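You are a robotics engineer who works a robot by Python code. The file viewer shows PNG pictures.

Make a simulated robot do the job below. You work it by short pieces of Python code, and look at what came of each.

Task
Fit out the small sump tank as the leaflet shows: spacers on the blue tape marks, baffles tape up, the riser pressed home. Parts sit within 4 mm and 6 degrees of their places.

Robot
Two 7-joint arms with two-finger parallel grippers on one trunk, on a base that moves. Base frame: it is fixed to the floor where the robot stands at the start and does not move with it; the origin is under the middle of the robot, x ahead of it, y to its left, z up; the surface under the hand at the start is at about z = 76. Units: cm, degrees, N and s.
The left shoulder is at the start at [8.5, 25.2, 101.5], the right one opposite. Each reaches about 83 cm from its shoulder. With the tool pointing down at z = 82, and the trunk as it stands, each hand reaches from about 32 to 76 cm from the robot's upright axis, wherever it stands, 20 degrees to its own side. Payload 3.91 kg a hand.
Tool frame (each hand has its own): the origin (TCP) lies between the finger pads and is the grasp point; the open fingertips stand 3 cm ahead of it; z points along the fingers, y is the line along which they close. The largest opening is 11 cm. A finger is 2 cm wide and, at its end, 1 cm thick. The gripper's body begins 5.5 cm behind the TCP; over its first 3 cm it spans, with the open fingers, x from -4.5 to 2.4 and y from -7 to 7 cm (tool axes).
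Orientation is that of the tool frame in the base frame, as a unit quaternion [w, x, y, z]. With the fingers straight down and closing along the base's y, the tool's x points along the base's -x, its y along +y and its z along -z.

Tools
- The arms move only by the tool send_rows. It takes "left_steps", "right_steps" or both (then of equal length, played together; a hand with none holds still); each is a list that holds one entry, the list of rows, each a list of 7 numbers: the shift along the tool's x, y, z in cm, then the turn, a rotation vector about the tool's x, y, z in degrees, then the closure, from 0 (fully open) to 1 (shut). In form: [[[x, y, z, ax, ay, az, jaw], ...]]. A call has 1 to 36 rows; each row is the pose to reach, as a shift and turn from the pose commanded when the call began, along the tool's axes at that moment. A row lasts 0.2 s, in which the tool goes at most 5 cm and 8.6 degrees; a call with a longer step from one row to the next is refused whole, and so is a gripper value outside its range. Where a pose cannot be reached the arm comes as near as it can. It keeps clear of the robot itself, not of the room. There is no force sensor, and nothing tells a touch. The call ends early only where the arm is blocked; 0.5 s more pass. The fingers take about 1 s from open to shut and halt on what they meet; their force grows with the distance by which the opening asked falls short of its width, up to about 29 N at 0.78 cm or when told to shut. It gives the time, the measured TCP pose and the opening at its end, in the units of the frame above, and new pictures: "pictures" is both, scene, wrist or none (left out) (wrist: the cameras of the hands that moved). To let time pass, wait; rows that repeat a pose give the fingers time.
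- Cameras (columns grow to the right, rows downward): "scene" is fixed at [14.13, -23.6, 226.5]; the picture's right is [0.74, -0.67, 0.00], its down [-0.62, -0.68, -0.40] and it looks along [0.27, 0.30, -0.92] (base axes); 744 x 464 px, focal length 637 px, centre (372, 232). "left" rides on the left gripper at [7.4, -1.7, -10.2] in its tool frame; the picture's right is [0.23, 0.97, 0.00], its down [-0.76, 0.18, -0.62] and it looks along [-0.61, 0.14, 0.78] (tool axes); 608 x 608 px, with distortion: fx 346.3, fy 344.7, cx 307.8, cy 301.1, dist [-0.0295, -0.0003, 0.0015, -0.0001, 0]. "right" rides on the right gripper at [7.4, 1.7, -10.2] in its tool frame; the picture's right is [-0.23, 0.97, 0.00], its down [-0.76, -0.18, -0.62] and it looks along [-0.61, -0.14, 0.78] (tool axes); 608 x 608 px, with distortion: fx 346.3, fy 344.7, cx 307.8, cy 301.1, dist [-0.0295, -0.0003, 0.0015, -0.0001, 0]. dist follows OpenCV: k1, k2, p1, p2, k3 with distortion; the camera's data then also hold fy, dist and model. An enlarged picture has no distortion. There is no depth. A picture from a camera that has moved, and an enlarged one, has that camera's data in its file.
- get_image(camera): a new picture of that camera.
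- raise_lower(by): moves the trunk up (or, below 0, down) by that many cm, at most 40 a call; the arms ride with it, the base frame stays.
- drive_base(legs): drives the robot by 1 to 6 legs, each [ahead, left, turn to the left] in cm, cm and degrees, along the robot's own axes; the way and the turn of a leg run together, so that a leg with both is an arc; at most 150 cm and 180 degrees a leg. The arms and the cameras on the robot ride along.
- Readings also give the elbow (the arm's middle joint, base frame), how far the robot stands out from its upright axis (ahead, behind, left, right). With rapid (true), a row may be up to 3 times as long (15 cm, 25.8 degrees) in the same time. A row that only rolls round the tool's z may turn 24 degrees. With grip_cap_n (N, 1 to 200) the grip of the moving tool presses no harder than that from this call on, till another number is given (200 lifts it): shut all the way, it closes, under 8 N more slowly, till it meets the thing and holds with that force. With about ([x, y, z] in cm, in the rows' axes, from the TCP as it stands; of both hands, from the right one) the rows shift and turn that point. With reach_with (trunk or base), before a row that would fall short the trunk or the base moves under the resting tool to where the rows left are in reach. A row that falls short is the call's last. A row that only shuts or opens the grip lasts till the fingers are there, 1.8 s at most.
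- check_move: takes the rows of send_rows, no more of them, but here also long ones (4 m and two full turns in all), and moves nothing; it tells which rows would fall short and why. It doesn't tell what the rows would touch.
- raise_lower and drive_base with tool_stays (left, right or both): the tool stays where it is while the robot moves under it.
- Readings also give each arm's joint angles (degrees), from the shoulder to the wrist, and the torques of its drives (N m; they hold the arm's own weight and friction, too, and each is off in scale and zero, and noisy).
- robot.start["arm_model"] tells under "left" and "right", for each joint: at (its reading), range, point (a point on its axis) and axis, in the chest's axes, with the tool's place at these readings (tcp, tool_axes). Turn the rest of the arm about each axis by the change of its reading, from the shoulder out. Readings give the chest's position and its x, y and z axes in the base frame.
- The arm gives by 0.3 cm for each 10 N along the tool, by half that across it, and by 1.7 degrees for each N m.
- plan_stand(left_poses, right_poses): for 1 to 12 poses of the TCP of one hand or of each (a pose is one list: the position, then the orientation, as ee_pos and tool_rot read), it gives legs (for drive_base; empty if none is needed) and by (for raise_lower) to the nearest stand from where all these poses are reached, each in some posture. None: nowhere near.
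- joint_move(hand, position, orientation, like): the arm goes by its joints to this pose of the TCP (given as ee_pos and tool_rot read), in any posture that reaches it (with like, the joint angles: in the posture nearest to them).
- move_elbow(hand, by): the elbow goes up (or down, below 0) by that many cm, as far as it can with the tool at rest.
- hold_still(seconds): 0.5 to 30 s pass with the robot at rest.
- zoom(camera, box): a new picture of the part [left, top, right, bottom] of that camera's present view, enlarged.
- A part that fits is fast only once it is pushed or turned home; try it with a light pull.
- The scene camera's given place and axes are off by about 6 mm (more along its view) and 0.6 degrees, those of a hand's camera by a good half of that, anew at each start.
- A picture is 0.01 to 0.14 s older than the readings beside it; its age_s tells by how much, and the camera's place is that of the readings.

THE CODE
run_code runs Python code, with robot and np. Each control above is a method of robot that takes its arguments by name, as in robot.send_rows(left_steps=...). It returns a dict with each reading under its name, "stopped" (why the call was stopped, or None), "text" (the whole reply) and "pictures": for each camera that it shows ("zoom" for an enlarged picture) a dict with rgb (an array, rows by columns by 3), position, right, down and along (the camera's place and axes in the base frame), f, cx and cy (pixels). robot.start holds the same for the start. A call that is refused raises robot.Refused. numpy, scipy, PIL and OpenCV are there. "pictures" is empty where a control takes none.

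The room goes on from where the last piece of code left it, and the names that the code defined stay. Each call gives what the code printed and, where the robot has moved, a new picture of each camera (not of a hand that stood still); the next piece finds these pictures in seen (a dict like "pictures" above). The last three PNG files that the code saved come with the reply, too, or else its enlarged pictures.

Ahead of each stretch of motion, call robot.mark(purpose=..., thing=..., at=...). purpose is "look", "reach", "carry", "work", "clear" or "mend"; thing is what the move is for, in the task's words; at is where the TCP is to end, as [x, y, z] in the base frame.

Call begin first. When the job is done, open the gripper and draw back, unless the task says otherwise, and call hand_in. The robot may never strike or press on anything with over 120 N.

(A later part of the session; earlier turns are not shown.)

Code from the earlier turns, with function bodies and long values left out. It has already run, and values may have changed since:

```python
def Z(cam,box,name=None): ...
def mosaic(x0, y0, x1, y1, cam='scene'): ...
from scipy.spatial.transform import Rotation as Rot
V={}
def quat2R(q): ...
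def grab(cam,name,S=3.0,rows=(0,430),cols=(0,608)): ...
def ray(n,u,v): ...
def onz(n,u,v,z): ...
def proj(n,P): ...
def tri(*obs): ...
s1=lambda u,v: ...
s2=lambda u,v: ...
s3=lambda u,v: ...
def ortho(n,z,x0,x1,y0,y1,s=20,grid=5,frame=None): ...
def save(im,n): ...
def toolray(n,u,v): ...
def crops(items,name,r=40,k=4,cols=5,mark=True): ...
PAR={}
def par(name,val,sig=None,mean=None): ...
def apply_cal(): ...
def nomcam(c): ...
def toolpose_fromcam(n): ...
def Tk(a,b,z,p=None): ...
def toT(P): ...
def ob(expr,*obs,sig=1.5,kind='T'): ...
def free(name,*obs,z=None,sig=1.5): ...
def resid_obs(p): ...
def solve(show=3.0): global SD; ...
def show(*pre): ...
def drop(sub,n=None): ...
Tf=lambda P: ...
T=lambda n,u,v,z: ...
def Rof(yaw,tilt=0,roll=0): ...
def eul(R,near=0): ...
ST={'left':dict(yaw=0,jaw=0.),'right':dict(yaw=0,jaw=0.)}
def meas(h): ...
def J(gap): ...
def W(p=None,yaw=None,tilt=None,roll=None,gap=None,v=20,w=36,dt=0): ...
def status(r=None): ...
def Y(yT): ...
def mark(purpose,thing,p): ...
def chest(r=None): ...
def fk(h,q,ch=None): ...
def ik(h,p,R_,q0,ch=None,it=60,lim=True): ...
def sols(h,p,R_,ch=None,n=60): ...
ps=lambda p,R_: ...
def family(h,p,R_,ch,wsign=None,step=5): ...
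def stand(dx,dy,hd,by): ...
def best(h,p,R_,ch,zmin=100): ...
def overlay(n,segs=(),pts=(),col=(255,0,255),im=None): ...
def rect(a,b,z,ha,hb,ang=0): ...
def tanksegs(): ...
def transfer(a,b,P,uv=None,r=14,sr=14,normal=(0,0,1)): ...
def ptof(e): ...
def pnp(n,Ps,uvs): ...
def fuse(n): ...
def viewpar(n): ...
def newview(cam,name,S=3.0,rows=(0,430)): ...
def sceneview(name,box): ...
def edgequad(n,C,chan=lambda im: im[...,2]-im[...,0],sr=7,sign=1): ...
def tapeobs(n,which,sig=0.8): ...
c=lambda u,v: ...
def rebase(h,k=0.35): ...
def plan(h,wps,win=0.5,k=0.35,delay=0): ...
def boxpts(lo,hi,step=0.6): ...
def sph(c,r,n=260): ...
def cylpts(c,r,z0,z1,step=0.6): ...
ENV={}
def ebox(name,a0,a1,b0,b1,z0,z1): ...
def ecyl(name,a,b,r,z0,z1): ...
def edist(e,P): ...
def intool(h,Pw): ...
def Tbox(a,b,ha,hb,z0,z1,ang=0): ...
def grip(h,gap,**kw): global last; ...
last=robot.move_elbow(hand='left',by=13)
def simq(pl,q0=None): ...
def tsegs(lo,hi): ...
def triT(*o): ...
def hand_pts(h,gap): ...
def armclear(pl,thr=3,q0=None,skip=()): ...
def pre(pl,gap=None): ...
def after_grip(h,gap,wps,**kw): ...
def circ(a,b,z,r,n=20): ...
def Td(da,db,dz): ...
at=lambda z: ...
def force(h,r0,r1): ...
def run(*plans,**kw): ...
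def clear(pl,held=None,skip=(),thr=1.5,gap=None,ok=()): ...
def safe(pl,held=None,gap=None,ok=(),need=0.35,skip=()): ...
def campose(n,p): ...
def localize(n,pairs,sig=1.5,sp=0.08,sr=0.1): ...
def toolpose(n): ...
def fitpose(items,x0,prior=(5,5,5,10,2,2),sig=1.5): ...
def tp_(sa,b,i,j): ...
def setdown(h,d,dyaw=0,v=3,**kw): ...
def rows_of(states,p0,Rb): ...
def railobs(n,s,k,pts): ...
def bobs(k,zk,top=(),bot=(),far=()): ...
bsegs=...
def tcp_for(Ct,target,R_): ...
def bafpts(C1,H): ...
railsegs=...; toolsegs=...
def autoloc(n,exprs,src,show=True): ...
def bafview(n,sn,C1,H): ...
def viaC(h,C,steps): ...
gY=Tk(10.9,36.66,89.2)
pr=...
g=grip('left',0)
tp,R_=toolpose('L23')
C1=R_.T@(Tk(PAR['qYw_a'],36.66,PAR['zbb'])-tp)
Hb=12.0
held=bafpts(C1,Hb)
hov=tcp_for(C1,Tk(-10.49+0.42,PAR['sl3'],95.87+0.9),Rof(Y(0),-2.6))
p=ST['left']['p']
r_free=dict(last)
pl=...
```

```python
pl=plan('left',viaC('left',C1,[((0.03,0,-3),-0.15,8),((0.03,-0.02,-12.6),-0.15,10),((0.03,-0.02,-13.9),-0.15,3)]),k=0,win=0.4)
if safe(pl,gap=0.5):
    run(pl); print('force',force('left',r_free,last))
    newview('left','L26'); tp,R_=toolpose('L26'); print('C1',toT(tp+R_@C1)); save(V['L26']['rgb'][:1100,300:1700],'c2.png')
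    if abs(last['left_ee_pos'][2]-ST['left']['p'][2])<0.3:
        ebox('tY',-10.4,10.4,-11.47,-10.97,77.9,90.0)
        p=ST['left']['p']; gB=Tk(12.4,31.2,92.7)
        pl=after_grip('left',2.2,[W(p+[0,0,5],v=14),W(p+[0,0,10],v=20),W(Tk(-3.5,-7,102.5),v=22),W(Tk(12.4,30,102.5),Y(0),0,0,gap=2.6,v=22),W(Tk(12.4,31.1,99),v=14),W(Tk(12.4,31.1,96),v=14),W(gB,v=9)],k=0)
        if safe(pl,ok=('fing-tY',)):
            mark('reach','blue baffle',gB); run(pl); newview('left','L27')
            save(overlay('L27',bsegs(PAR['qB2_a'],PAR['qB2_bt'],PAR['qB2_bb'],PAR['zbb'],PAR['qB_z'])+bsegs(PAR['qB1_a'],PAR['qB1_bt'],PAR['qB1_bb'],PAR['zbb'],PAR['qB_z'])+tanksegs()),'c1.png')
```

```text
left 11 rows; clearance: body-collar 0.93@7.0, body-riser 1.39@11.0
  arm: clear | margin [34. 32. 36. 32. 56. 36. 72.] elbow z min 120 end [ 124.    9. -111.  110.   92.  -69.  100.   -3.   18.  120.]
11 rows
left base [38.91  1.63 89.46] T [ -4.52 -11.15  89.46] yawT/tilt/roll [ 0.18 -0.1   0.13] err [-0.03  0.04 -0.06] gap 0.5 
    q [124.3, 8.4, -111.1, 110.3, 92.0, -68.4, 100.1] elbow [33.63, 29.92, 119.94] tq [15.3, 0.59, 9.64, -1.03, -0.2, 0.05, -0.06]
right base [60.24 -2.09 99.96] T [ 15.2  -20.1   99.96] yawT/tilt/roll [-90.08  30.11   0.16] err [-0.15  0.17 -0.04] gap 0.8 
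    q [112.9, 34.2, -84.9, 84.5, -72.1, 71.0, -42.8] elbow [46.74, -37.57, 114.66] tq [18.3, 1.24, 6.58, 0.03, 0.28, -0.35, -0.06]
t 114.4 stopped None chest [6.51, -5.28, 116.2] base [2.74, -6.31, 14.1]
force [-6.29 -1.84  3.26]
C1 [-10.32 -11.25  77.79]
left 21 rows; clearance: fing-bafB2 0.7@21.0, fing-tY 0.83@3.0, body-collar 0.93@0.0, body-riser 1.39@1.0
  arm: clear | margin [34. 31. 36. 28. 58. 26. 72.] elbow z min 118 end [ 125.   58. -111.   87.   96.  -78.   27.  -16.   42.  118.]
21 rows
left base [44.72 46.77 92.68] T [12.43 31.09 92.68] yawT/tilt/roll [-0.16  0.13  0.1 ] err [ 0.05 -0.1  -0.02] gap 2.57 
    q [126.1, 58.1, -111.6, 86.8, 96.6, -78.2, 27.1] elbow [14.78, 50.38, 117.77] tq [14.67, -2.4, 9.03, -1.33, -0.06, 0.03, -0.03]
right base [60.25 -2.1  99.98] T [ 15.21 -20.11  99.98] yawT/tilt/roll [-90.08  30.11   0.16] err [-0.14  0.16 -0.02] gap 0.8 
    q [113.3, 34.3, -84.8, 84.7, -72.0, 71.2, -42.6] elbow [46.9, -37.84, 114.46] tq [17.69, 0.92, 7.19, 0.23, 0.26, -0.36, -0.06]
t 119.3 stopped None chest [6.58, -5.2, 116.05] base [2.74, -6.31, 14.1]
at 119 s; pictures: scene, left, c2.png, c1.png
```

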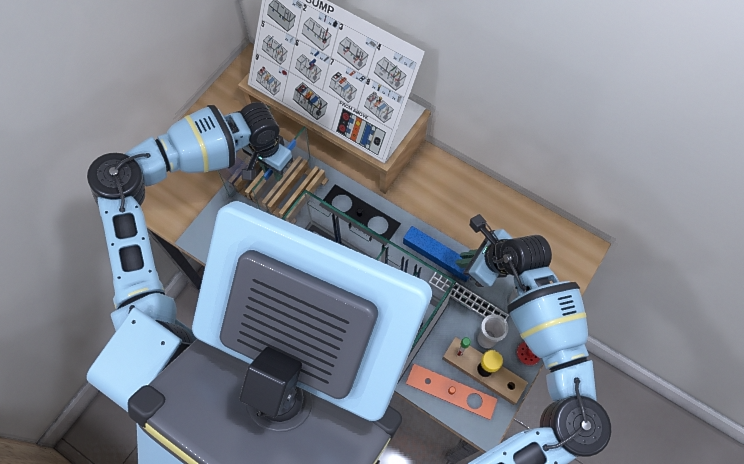

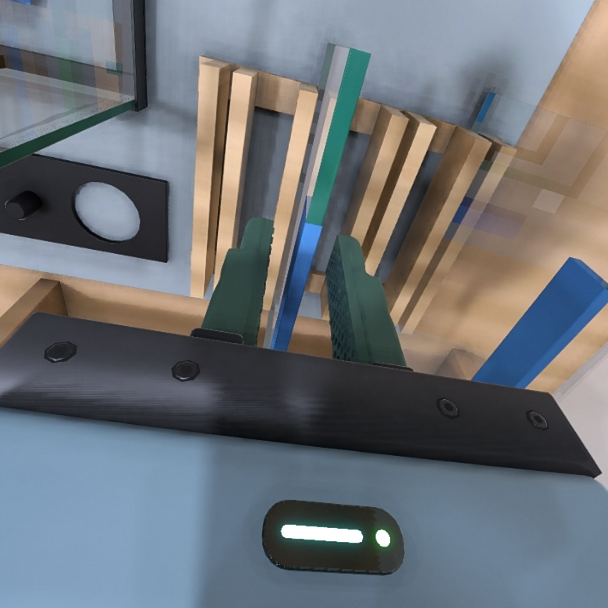

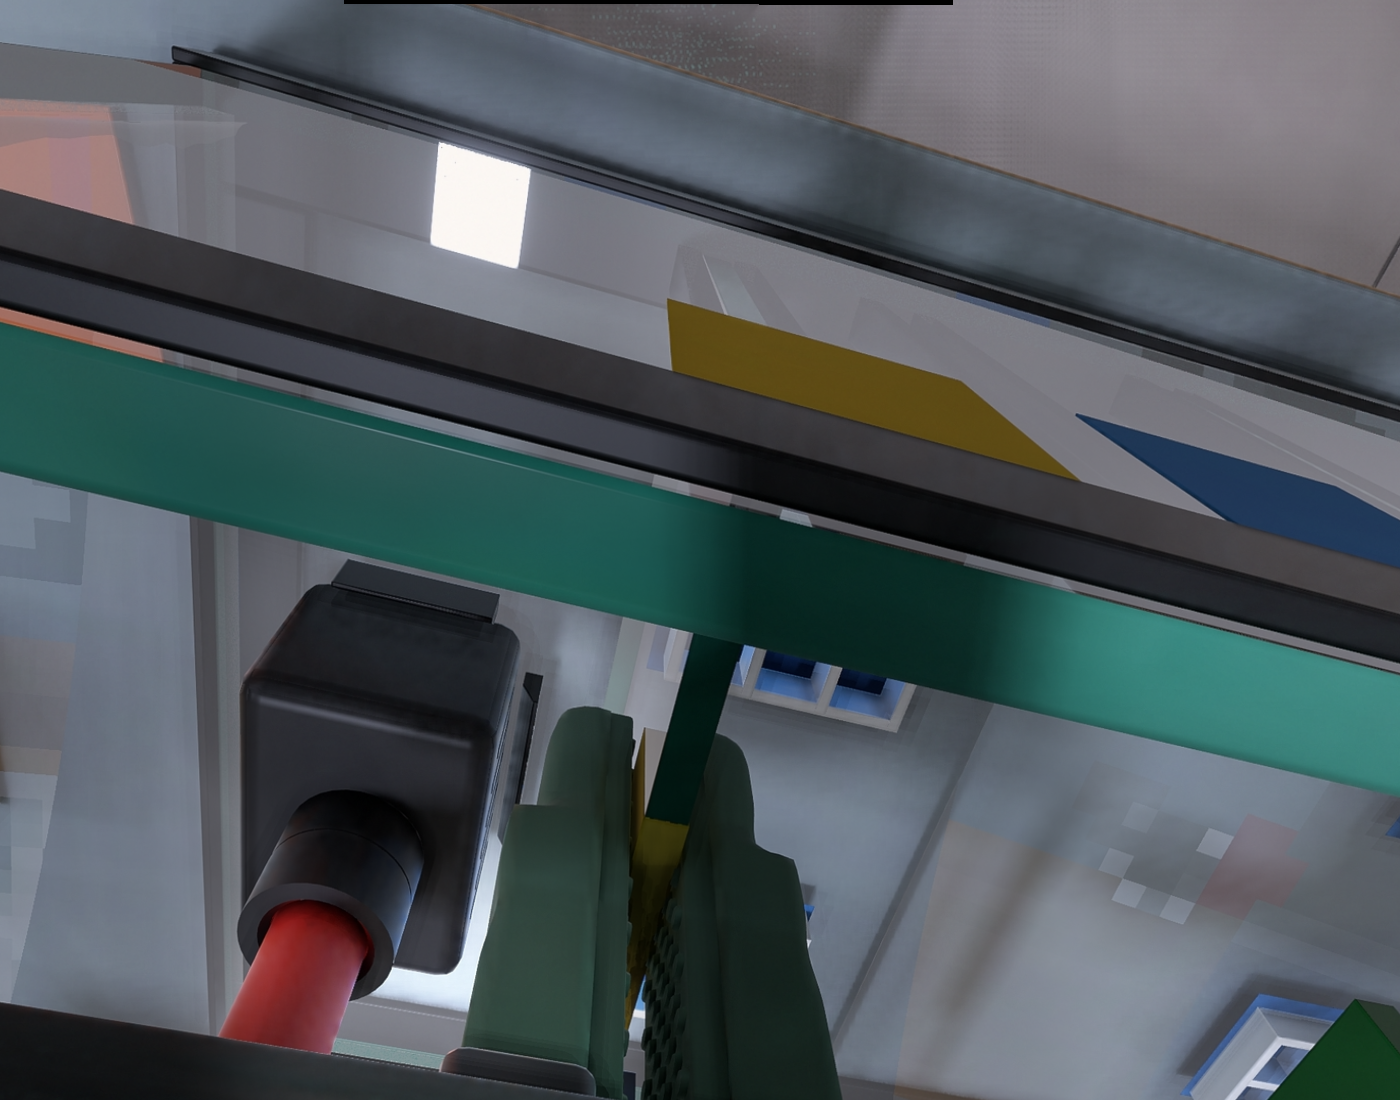

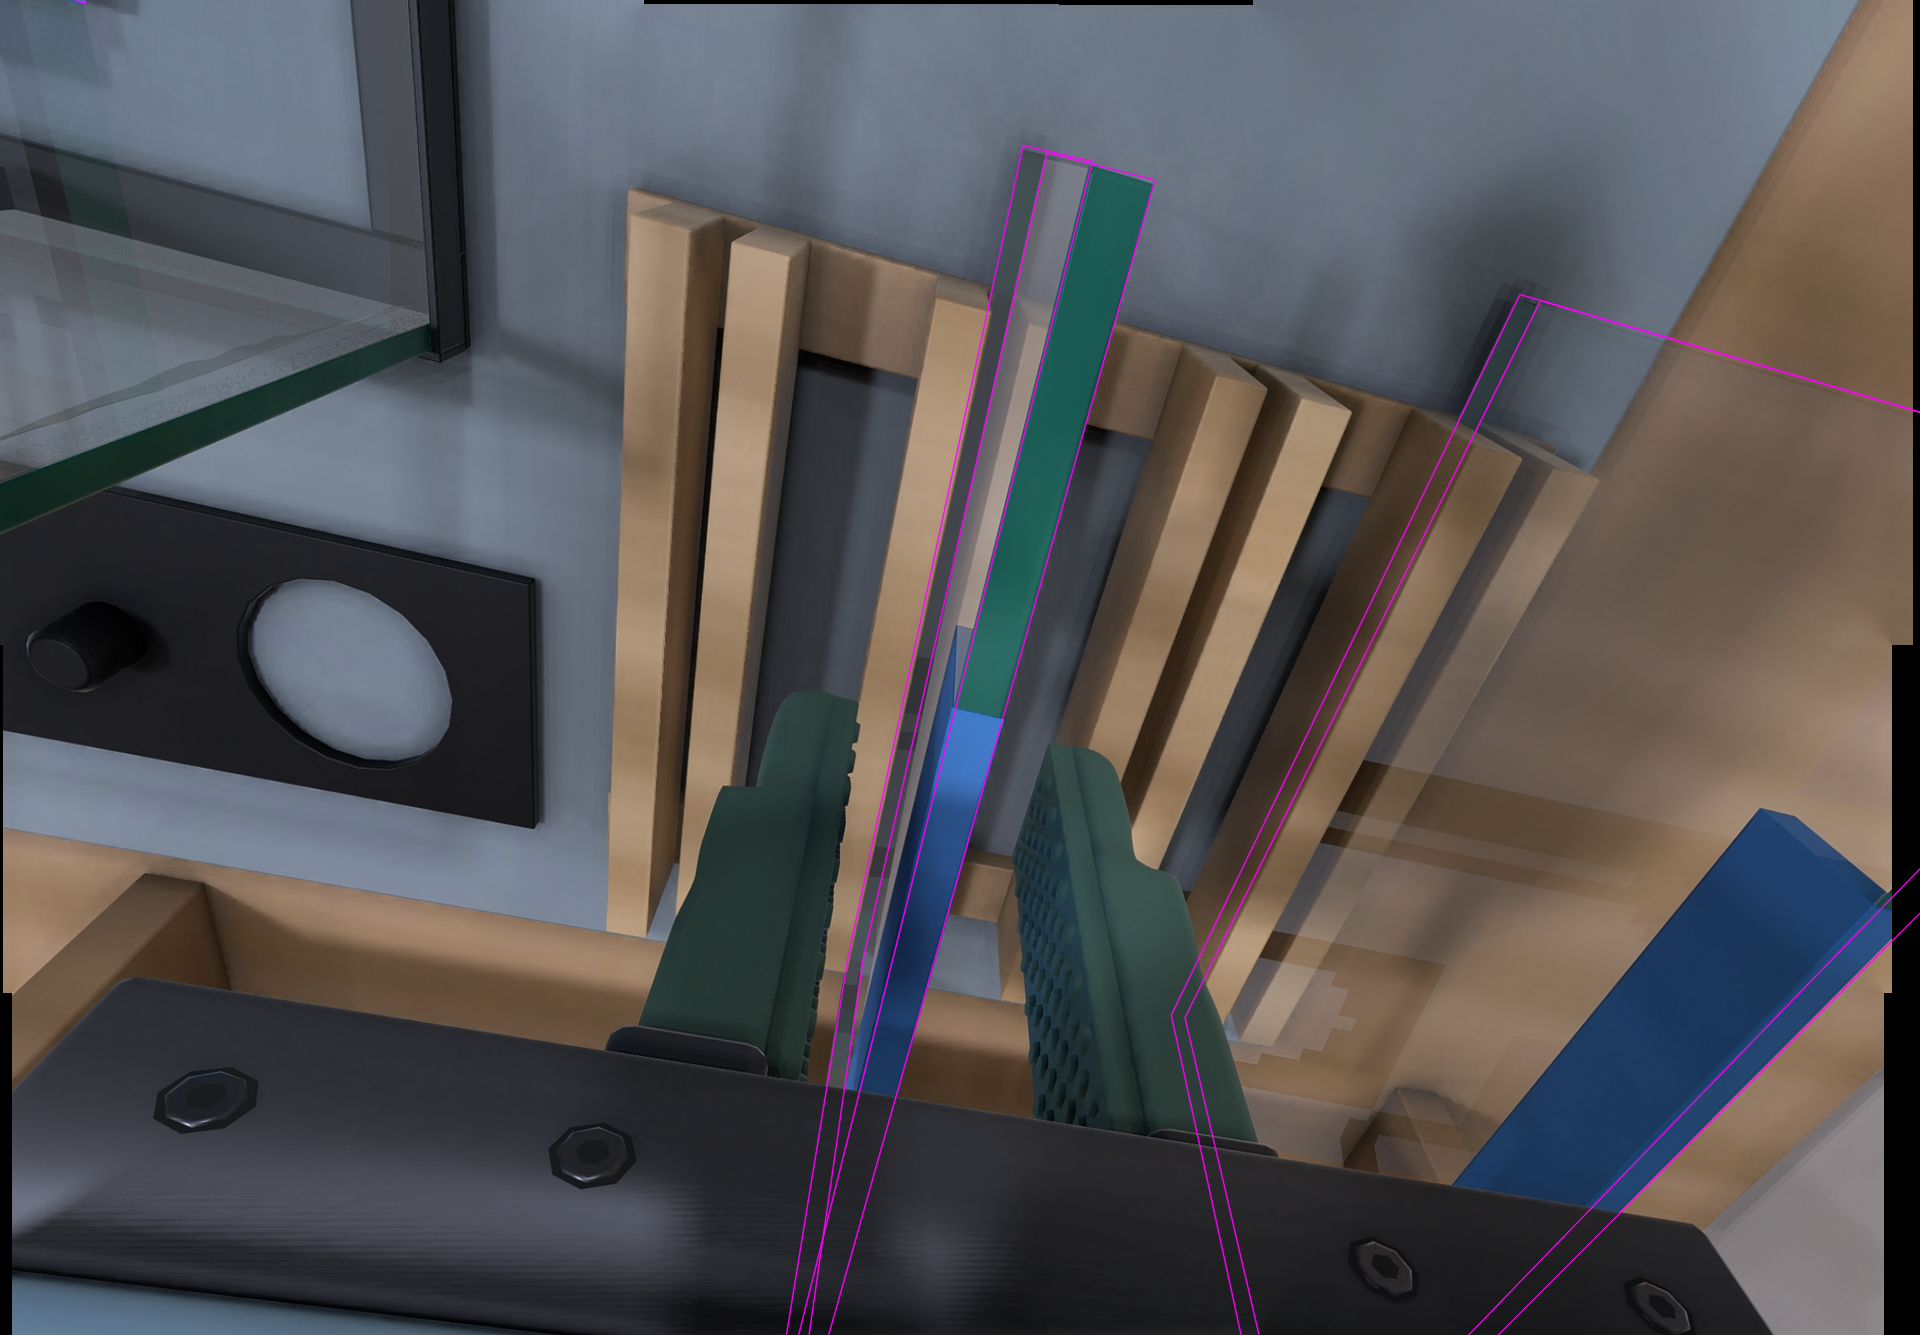

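```python
localize('L27',[('(qB2_a,qB2_bb,zbb)',(1035,150)),('(qB2_a,qB2_bt,qB_z)',(1122,175)),('(qB1_a,qB1_bb,zbb)',(1529,299))])
g=grip('left',0)
tp,R_=toolpose('L27')
C1=R_.T@(Tk(PAR['qB2_a'],31.2,PAR['zbb'])-tp); C1[1]=0; print('C1',C1); Hb=15.98
held=bafpts(C1,Hb)
hov=tcp_for(C1,Tk(-10.49+0.45,PAR['sl2']+0.05,95.87+0.9),Rof(Y(0),-2.7)); print(toT(hov))
p=ST['left']['p']; ENV.pop('bafB2')
pl=plan('left',[W(p+[0,0,4],v=8),W(p+[0,0,22],v=20),W(hov+[0,0,2.8],Y(0),-2.7,0,v=22),W(hov,v=6)],k=0)
if 0.2<g<0.7 and safe(pl,held,g,ok=('held-rack','held-table')):
    mark('carry','blue baffle',hov-[0,0,17.5]); run(pl); newview('left','L28'); sceneview('S10',(355,205,425,275))
    bafview('L28','S10',C1,Hb)
```

```text
L27 corr [-0.03 -0.01  0.01 -0.01 -0.01  0.02] res px [0.6 0.2 0.3] TCP [12.35 31.09 92.75] cmd [12.4 31.2 92.7]
left gap 0.48 stopped None
C1 [ 7.31  0.   15.05]
[ -3.44  -7.78 112.15]
left 22 rows; clearance: held-rack -2.19@0.5, held-table 0.85@0.0, held-wallN 1.11@22.0
  arm: clear | margin [20. 41. 36. 35. 43. 12. 84.] elbow z min 118 end [149.  18. -97. 109. 119. -84.  88.  -8.  23. 133.]
22 rows
left base [ 39.16   5.08 112.14] T [ -3.41  -7.87 112.14] yawT/tilt/roll [ 0.31 -2.3   0.07] err [ 0.06 -0.08 -0.01] gap 0.49 
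    q [148.2, 17.7, -97.2, 108.6, 118.7, -83.6, 87.8] elbow [26.99, 33.6, 132.65] tq [14.46, 1.94, 8.9, -5.0, -0.32, 0.01, -0.05]
right base [60.25 -2.08 99.97] T [ 15.21 -20.09  99.97] yawT/tilt/roll [-90.08  30.11   0.16] err [-0.14  0.18 -0.03] gap 0.8 
    q [112.9, 34.2, -84.9, 84.5, -72.1, 71.0, -42.8] elbow [47.22, -37.49, 114.56] tq [18.13, 1.25, 6.56, 0.16, 0.25, -0.34, -0.05]
t 124.9 stopped None chest [6.5, -5.19, 116.33] base [2.74, -6.31, 14.1]
6.00015688735488 355.0004445025493 204.98403974375736
C1 [-10.12  -7.87  96.82] C2 [10.67 -7.78 97.66]
at 125 s; pictures: scene, left, c1.png
```

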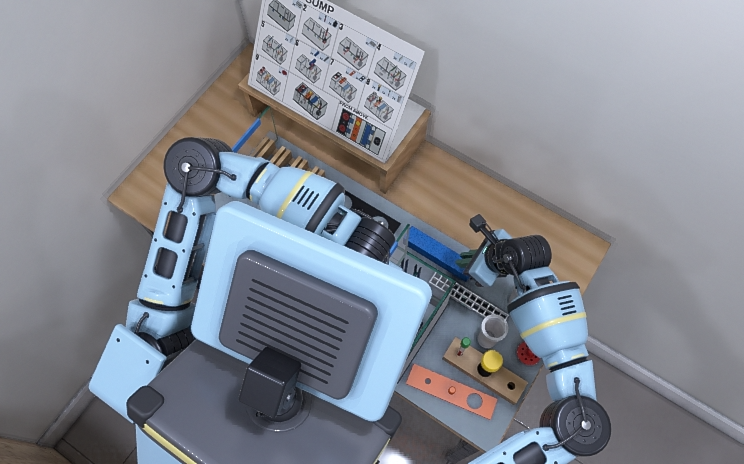

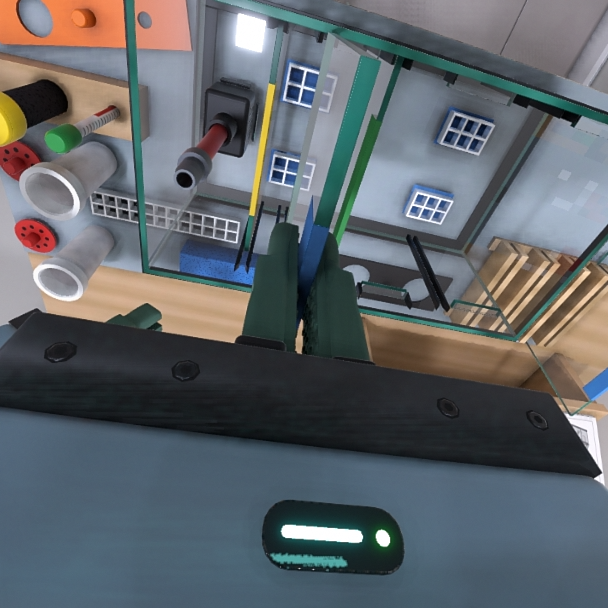

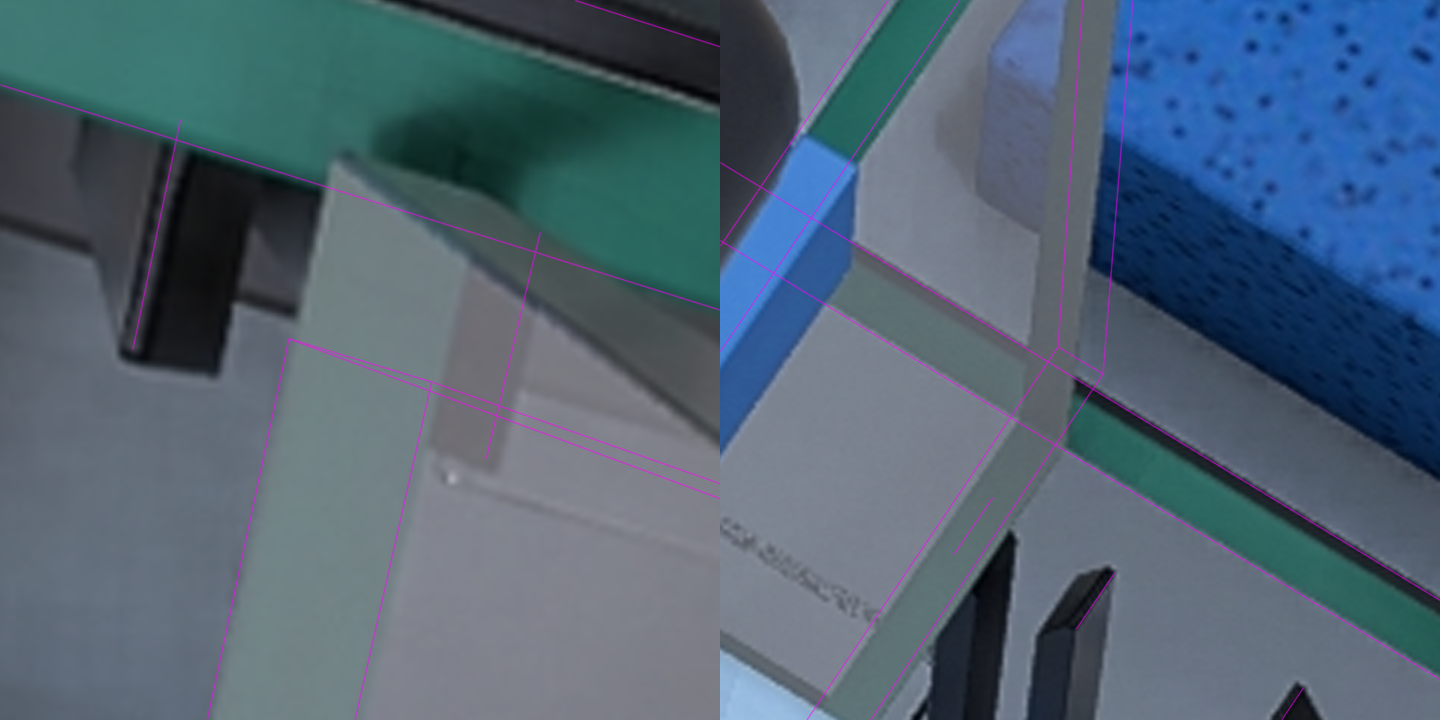

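```python
tp,R_=toolpose('L28'); u0=proj('L28',tp+R_@C1); s0=proj('S10',tp+R_@(C1-[20.81,0,0])); print(u0,s0)
save(overlay('L28',tanksegs()+railsegs()),'c2.png')
crops([('L28',u0[0]+8,u0[1]-31),('L28',1150,180),('S10',s0[0]-9,s0[1]+12),('S10',s0[0]+8,s0[1]-195),('L27',1122,175),('L28',1000,712)],'c1.png',r=50,k=6,cols=3)
```

```text
[1026.89  148.07] [312.82 272.22]
at 125 s; pictures: c2.png, c1.png
```

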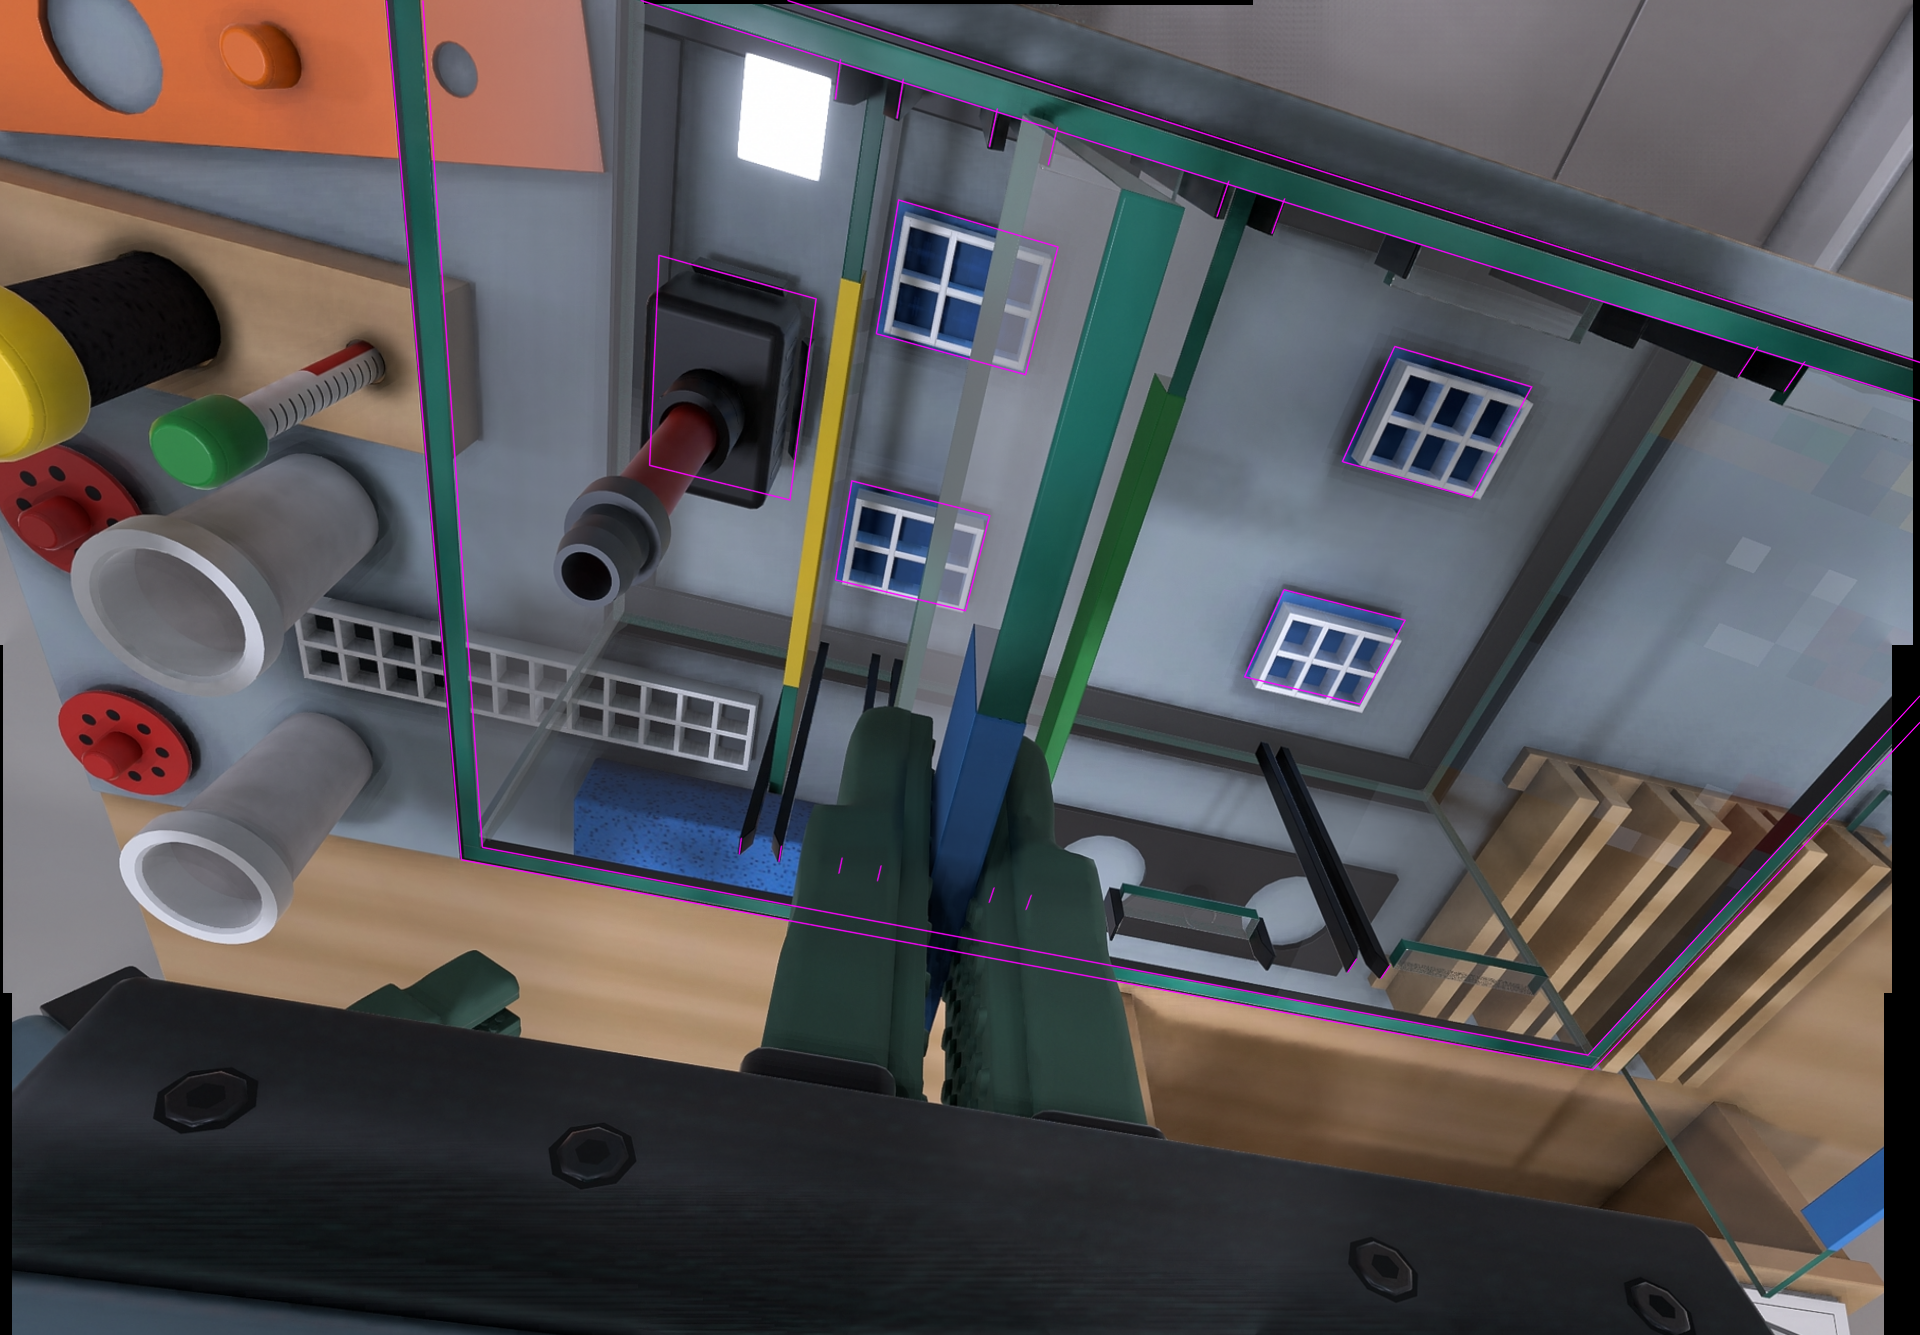

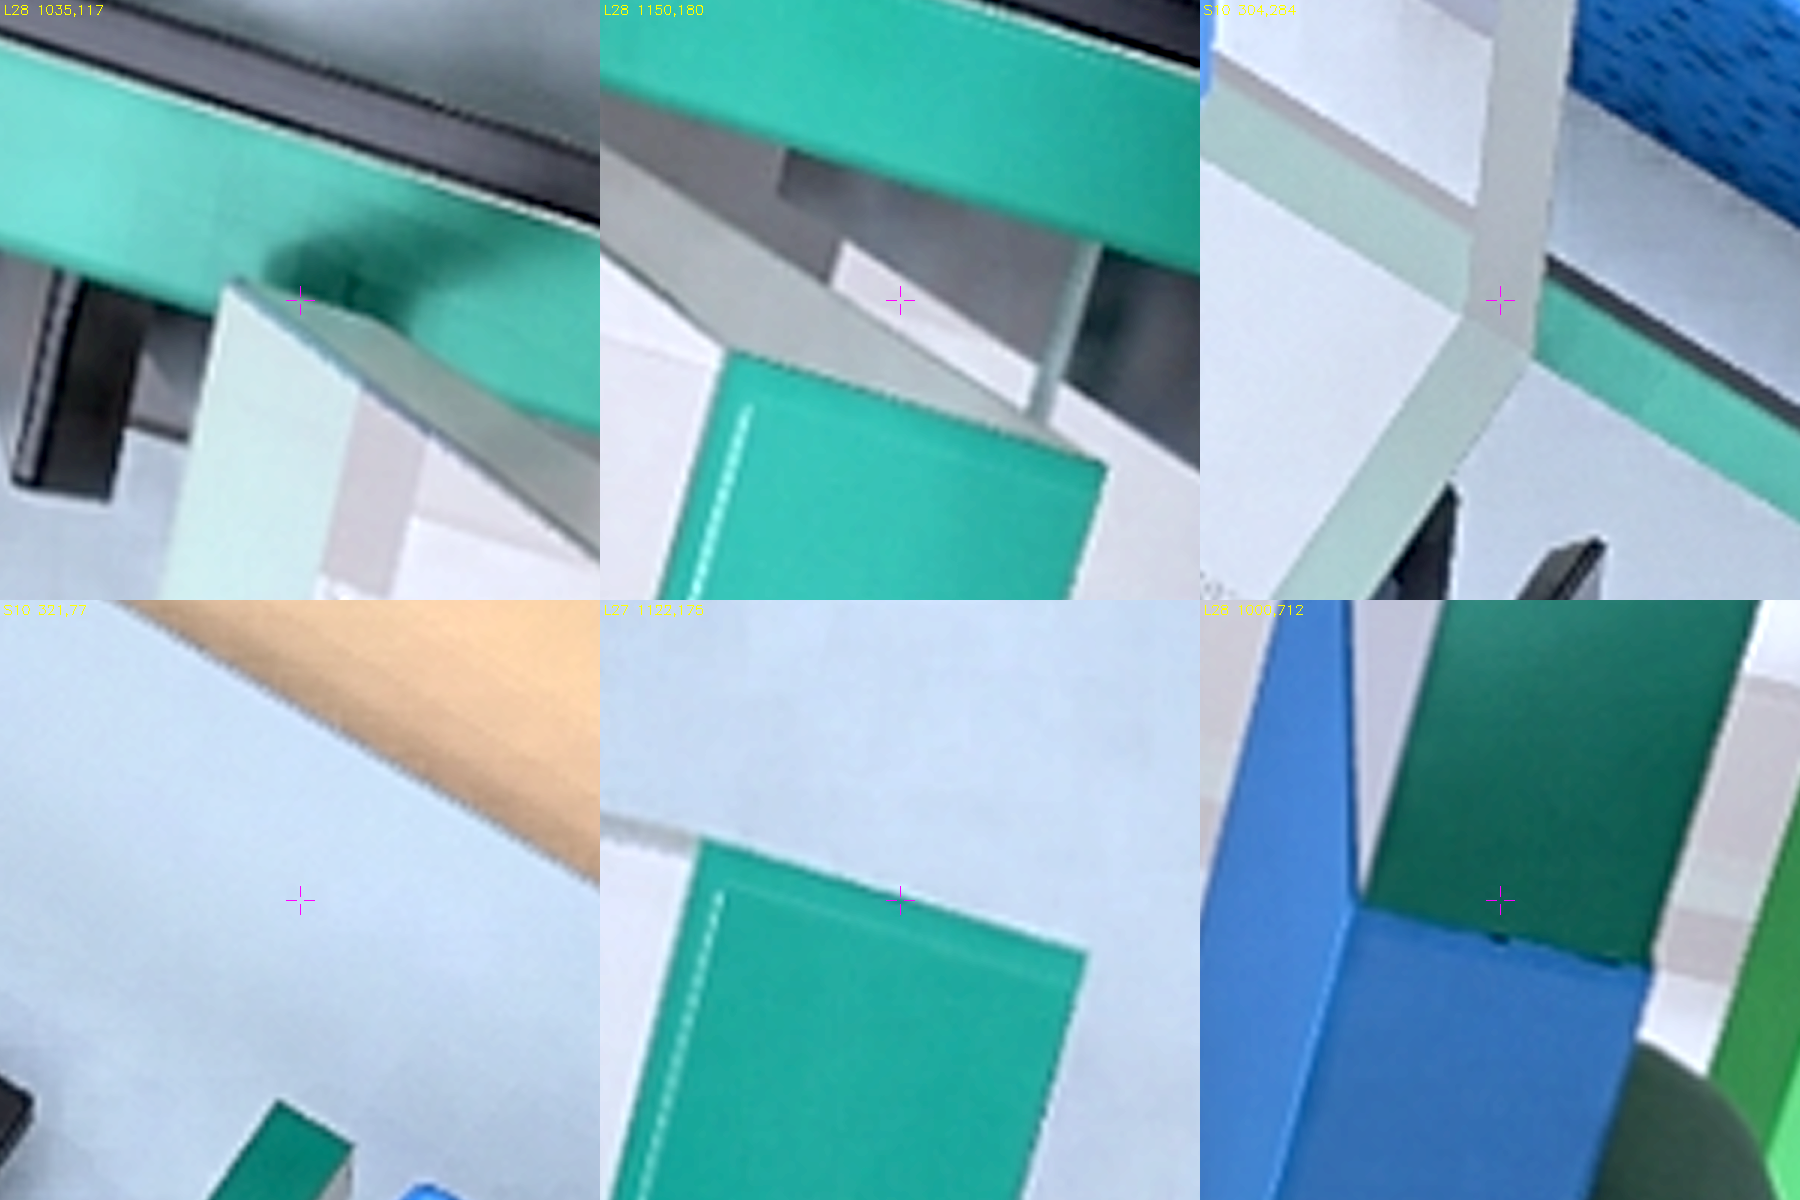

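```python
t=.245;L_=20.8
x=fitpose([('L28',(0,-t,0),(1023.7,113.1)),('L28',(0,t,0),(1047.9,120.4)),('L28',(0,-t,Hb),(1121.2,188)),('L28',(0,t,Hb),(1184.7,207.5)),
 ('S10',(L_,t,0),(297.5,287.2)),('S10',(L_,-t,0),(309.3,293.7)),('S10',(L_,t,Hb),(317.3,110.5)),('S10',(L_,-t,Hb),(330,118))],[-10.6,-7.85,97,0,0,0],prior=(5,5,5,5,5,5))
Rb_=Rot.from_euler('ZXY',x[3:],degrees=True).as_matrix(); print('C1',x[:3],'C2',x[:3]+Rb_@[L_,0,0])
C1n=R_.T@(Tk(*x[:3])-tp); print('C1 in tool',C1n,'was',C1)
```

```text
pose [-10.62  -7.83  96.73   0.25  -0.08  -0.42] ± [0.02 0.02 0.08 0.08 0.08 0.06] res [0.3 0.2 0.9 0.9 0.7 0.2 0.1 0.1]
C1 [-10.62  -7.83  96.73] C2 [10.18 -7.74 96.88]
C1 in tool [ 7.82  0.04 15.12] was [ 7.31  0.   15.05]
at 125 s; pictures: none, as the robot has not moved
```

```python
import inspect
print(status())
print(ST)
print(C1n,C1,Hb)
print(list(ENV.keys()))
```

```text
left base [ 39.16   5.08 112.14] T [ -3.41  -7.87 112.14] yawT/tilt/roll [ 0.31 -2.3   0.07] err [ 0.06 -0.08 -0.01] gap 0.49 
    q [148.2, 17.7, -97.2, 108.6, 118.7, -83.6, 87.8] elbow [26.99, 33.6, 132.65] tq [14.46, 1.94, 8.9, -5.0, -0.32, 0.01, -0.05]
right base [60.25 -2.08 99.97] T [ 15.21 -20.09  99.97] yawT/tilt/roll [-90.08  30.11   0.16] err [-0.14  0.18 -0.03] gap 0.8 
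    q [112.9, 34.2, -84.9, 84.5, -72.1, 71.0, -42.8] elbow [47.22, -37.49, 114.56] tq [18.13, 1.25, 6.56, 0.16, 0.25, -0.34, -0.05]
t 124.9 stopped None chest [6.5, -5.19, 116.33] base [2.74, -6.31, 14.1]
None
{'left': {'yaw': np.float64(14.520904848533421), 'jaw': np.float64(1.0), 'p': array([ 39.1 ,   5.16, 112.15]), 'R': array([[-0.97, -0.25,  0.05],
       [-0.25,  0.97,  0.01],
       [-0.05,  0.  , -1.  ]])}, 'right': {'yaw': np.float64(-75.47909515146658), 'jaw': np.float64(0.9436363636363636), 'p': array([ 60.39,  -2.26, 100.  ]), 'R': array([[-0.22,  0.97, -0.13],
       [ 0.84,  0.25,  0.48],
       [ 0.5 ,  0.  , -0.87]])}}
[ 7.82  0.04 15.12] [ 7.31  0.   15.05] 15.98
['wallN', 'wallF', 'wallL', 'wallR', 'floor', 'table', 'shelf', 'ledge1F', 'ledge2F', 'ledge3F', 'ledge1N', 'ledge2N', 'ledge3N', 'rack', 'bafB1', 'pump', 'spigot', 'heater', 'thermo', 'stand', 'sock1', 'sock2', 'riser', 'collar', 'grate', 'spNL', 'spNR', 'spFR', 'spFL', 'leaflet', 'railF0l', 'railF0r', 'railF1l', 'railF1r', 'railF2l', 'railF2r', 'railF3l', 'railF3r', 'railN0l', 'railN0r', 'railN1l', 'railN1r', 'railN2l', 'railN2r', 'railN3l', 'railN3r', 'tG', 'tY']
at 125 s; pictures: none, as the robot has not moved
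```

```python
import dis
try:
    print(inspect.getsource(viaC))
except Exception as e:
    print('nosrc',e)
w_=viaC('left',C1n,[((0.41,-0.03,0),-4.5,3,-0.2),((0.41,-0.03,-1.1),-4.5,3,-0.2)])
print(w_)
c0=ST['left']['p']+ST['left']['R']@C1n
print(toT(c0))
for x in w_:
    R_=Rof(x['yaw'],x['tilt'],x['roll'] or 0)
    print(toT(x['p']+R_@C1n))
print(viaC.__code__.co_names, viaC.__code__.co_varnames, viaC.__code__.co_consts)
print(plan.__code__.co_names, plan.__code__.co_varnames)
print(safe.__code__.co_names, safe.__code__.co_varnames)
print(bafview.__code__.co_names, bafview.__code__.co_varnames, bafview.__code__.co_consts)
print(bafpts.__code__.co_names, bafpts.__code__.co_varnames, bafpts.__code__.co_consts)
print(ENV['tG'],ENV['tY'],ENV['bafB1'],ENV['rack'])
```

```text
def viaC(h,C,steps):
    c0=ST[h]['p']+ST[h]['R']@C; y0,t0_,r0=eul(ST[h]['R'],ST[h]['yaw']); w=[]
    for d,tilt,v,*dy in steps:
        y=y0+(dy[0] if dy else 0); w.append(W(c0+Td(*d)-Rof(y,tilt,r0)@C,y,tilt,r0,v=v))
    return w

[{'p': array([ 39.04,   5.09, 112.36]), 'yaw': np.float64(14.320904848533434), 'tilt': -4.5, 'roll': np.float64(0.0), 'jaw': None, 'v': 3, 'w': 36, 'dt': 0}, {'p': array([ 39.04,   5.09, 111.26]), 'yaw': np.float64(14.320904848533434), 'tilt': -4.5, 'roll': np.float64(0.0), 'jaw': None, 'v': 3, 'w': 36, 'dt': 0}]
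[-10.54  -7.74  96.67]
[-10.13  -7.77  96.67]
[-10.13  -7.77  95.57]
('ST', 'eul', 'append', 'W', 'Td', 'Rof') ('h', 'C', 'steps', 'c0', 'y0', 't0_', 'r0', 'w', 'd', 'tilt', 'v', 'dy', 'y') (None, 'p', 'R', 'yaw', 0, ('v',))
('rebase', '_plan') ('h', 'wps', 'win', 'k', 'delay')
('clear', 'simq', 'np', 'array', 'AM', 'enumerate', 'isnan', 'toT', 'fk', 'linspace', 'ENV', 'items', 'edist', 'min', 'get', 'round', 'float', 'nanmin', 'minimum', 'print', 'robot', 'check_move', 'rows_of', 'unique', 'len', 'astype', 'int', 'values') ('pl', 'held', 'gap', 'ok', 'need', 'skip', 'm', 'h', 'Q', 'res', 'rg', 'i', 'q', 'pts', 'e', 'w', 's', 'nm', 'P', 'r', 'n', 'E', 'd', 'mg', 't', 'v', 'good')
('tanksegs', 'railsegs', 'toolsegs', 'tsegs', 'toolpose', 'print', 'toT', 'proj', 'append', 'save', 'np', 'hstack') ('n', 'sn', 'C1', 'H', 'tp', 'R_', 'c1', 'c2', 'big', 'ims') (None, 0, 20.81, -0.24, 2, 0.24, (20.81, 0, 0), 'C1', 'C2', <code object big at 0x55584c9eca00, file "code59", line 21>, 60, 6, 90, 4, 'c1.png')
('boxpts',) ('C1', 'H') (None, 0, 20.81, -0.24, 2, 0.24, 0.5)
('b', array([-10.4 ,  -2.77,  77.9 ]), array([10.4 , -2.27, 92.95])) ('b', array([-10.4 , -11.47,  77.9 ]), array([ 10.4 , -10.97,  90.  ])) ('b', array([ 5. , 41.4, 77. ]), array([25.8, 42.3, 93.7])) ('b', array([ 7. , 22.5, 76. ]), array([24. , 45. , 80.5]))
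at 125 s; pictures: none, as the robot has not moved
```

```python
C1=C1n.copy()
held=bafpts(C1,Hb)
steps=[((0.41,-0.03,-0.1),-4.5,3,-0.2),((0.41,-0.03,-1.1),-4.5,2,-0.2),((0.13,-0.03,-1.45),-4.5,1.3,-0.2),((0.17,-0.03,-2.3),-4.3,2,-0.2),((0.215,-0.03,-5),-2.3,3.5,-0.2)]
pl=plan('left',viaC('left',C1,steps),win=0.25,k=0)
if safe(pl,held,0.5,ok=('held-wall','held-rail')):
    r0=last
    mark('carry','blue baffle',Tk(-2.6,-7.83,94.4))
    r=run(pl); status(); print(force('left',r0,r))
    newview('left','L29'); 
    print(V['S10']['cx'],V['S10']['cy'],V['S10']['rgb'].shape)
```

```text
left 12 rows; clearance: held-wallN -0.03@9.0, held-wallF 0.0@11.5, held-railF2r 0.03@12.0, held-railN2l 0.06@12.0, held-railN2r 0.1@12.0, held-railF2l 0.13@10.0
  arm: clear | margin [21. 40. 46. 32. 47. 32. 82.] elbow z min 131 end [ 144.   17. -101.  112.  113.  -79.   90.   -7.   23.  131.]
12 rows
left base [ 39.35   5.29 107.01] T [ -3.17  -7.72 107.01] yawT/tilt/roll [-0.15 -2.4   0.19] err [-0.08  0.1  -0.09] gap 0.49 
    q [143.7, 17.5, -100.4, 112.0, 112.7, -79.2, 90.0] elbow [28.11, 33.77, 130.83] tq [14.72, 2.56, 9.75, -3.95, -0.33, 0.08, -0.03]
right base [60.26 -2.1  99.96] T [ 15.22 -20.11  99.96] yawT/tilt/roll [-90.08  30.11   0.16] err [-0.13  0.16 -0.04] gap 0.8 
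    q [112.9, 34.2, -84.9, 84.5, -72.1, 71.0, -42.8] elbow [47.22, -37.49, 114.56] tq [18.47, 1.07, 6.54, -0.51, 0.22, -0.35, -0.01]
t 127.6 stopped None chest [6.51, -5.2, 116.33] base [2.74, -6.32, 14.1]
left base [ 39.35   5.29 107.01] T [ -3.17  -7.72 107.01] yawT/tilt/roll [-0.15 -2.4   0.19] err [-0.08  0.1  -0.09] gap 0.49 
    q [143.7, 17.5, -100.4, 112.0, 112.7, -79.2, 90.0] elbow [28.11, 33.77, 130.83] tq [14.72, 2.56, 9.75, -3.95, -0.33, 0.08, -0.03]
right base [60.26 -2.1  99.96] T [ 15.22 -20.11  99.96] yawT/tilt/roll [-90.08  30.11   0.16] err [-0.13  0.16 -0.04] gap 0.8 
    q [112.9, 34.2, -84.9, 84.5, -72.1, 71.0, -42.8] elbow [47.22, -37.49, 114.56] tq [18.47, 1.07, 6.54, -0.51, 0.22, -0.35, -0.01]
t 127.6 stopped None chest [6.51, -5.2, 116.33] base [2.74, -6.32, 14.1]
[-2.96  1.    2.34]
102 162 (420, 420, 3)
at 128 s; pictures: scene, left, 695_zoom.png, 696_zoom.png, 697_zoom.png
```

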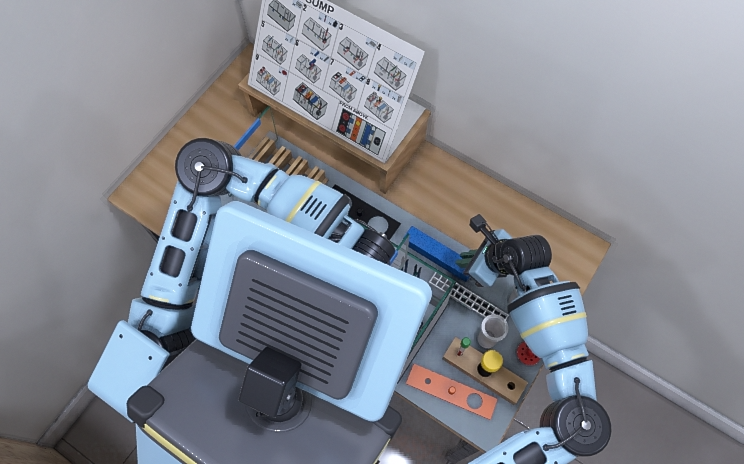

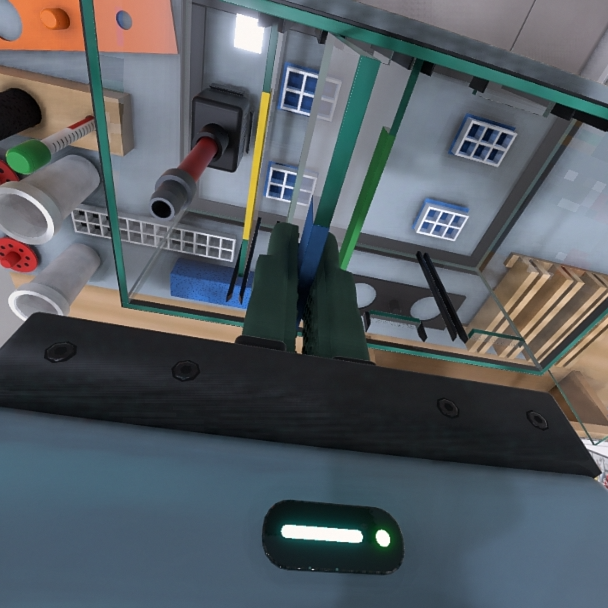

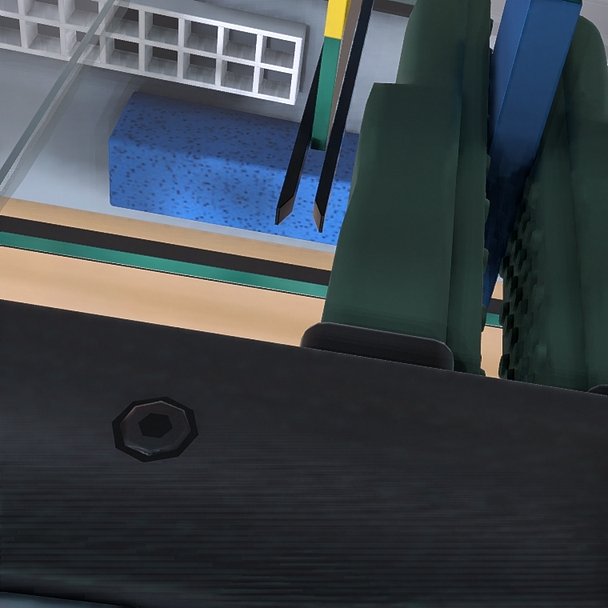

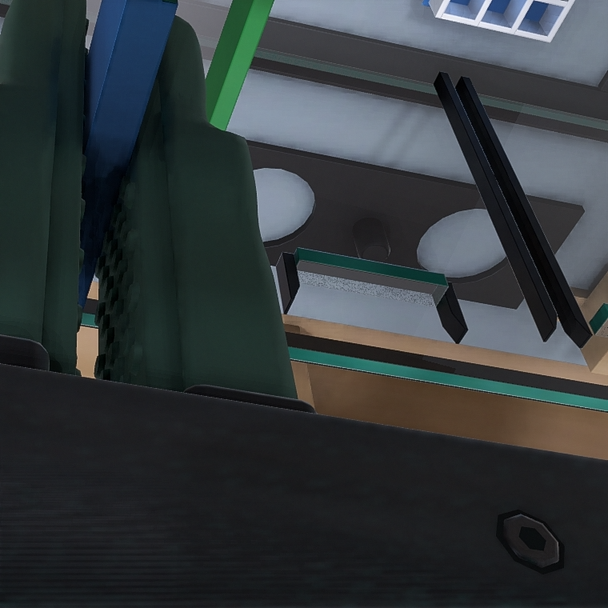

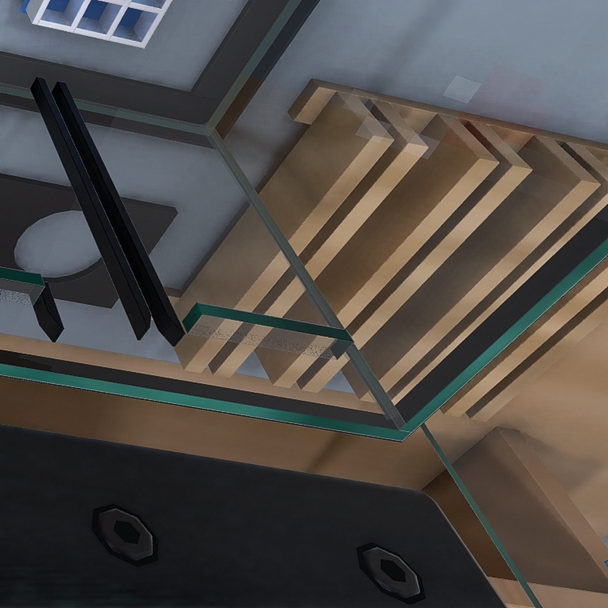

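```python
sceneview('S11',(355,205,425,275))
c=bafview('L29','S11',C1,Hb)
u=proj('L29',Tk(-10.2,-7.83,93.0)); print(u)
v=proj('S11',Tk(10.2,-7.83,93.0)); print(v)
crops([('L29',*u),('S11',*v)],'c2.png',r=100,k=4,cols=2,mark=False)
```

```text
6.00015688735488 355.0004445025493 204.98403974375736
C1 [-10.37  -7.73  91.66] C2 [10.42 -7.79 92.52]
[1031.64  130.21]
[301.09 328.64]
at 128 s; pictures: c1.png, c2.png
```

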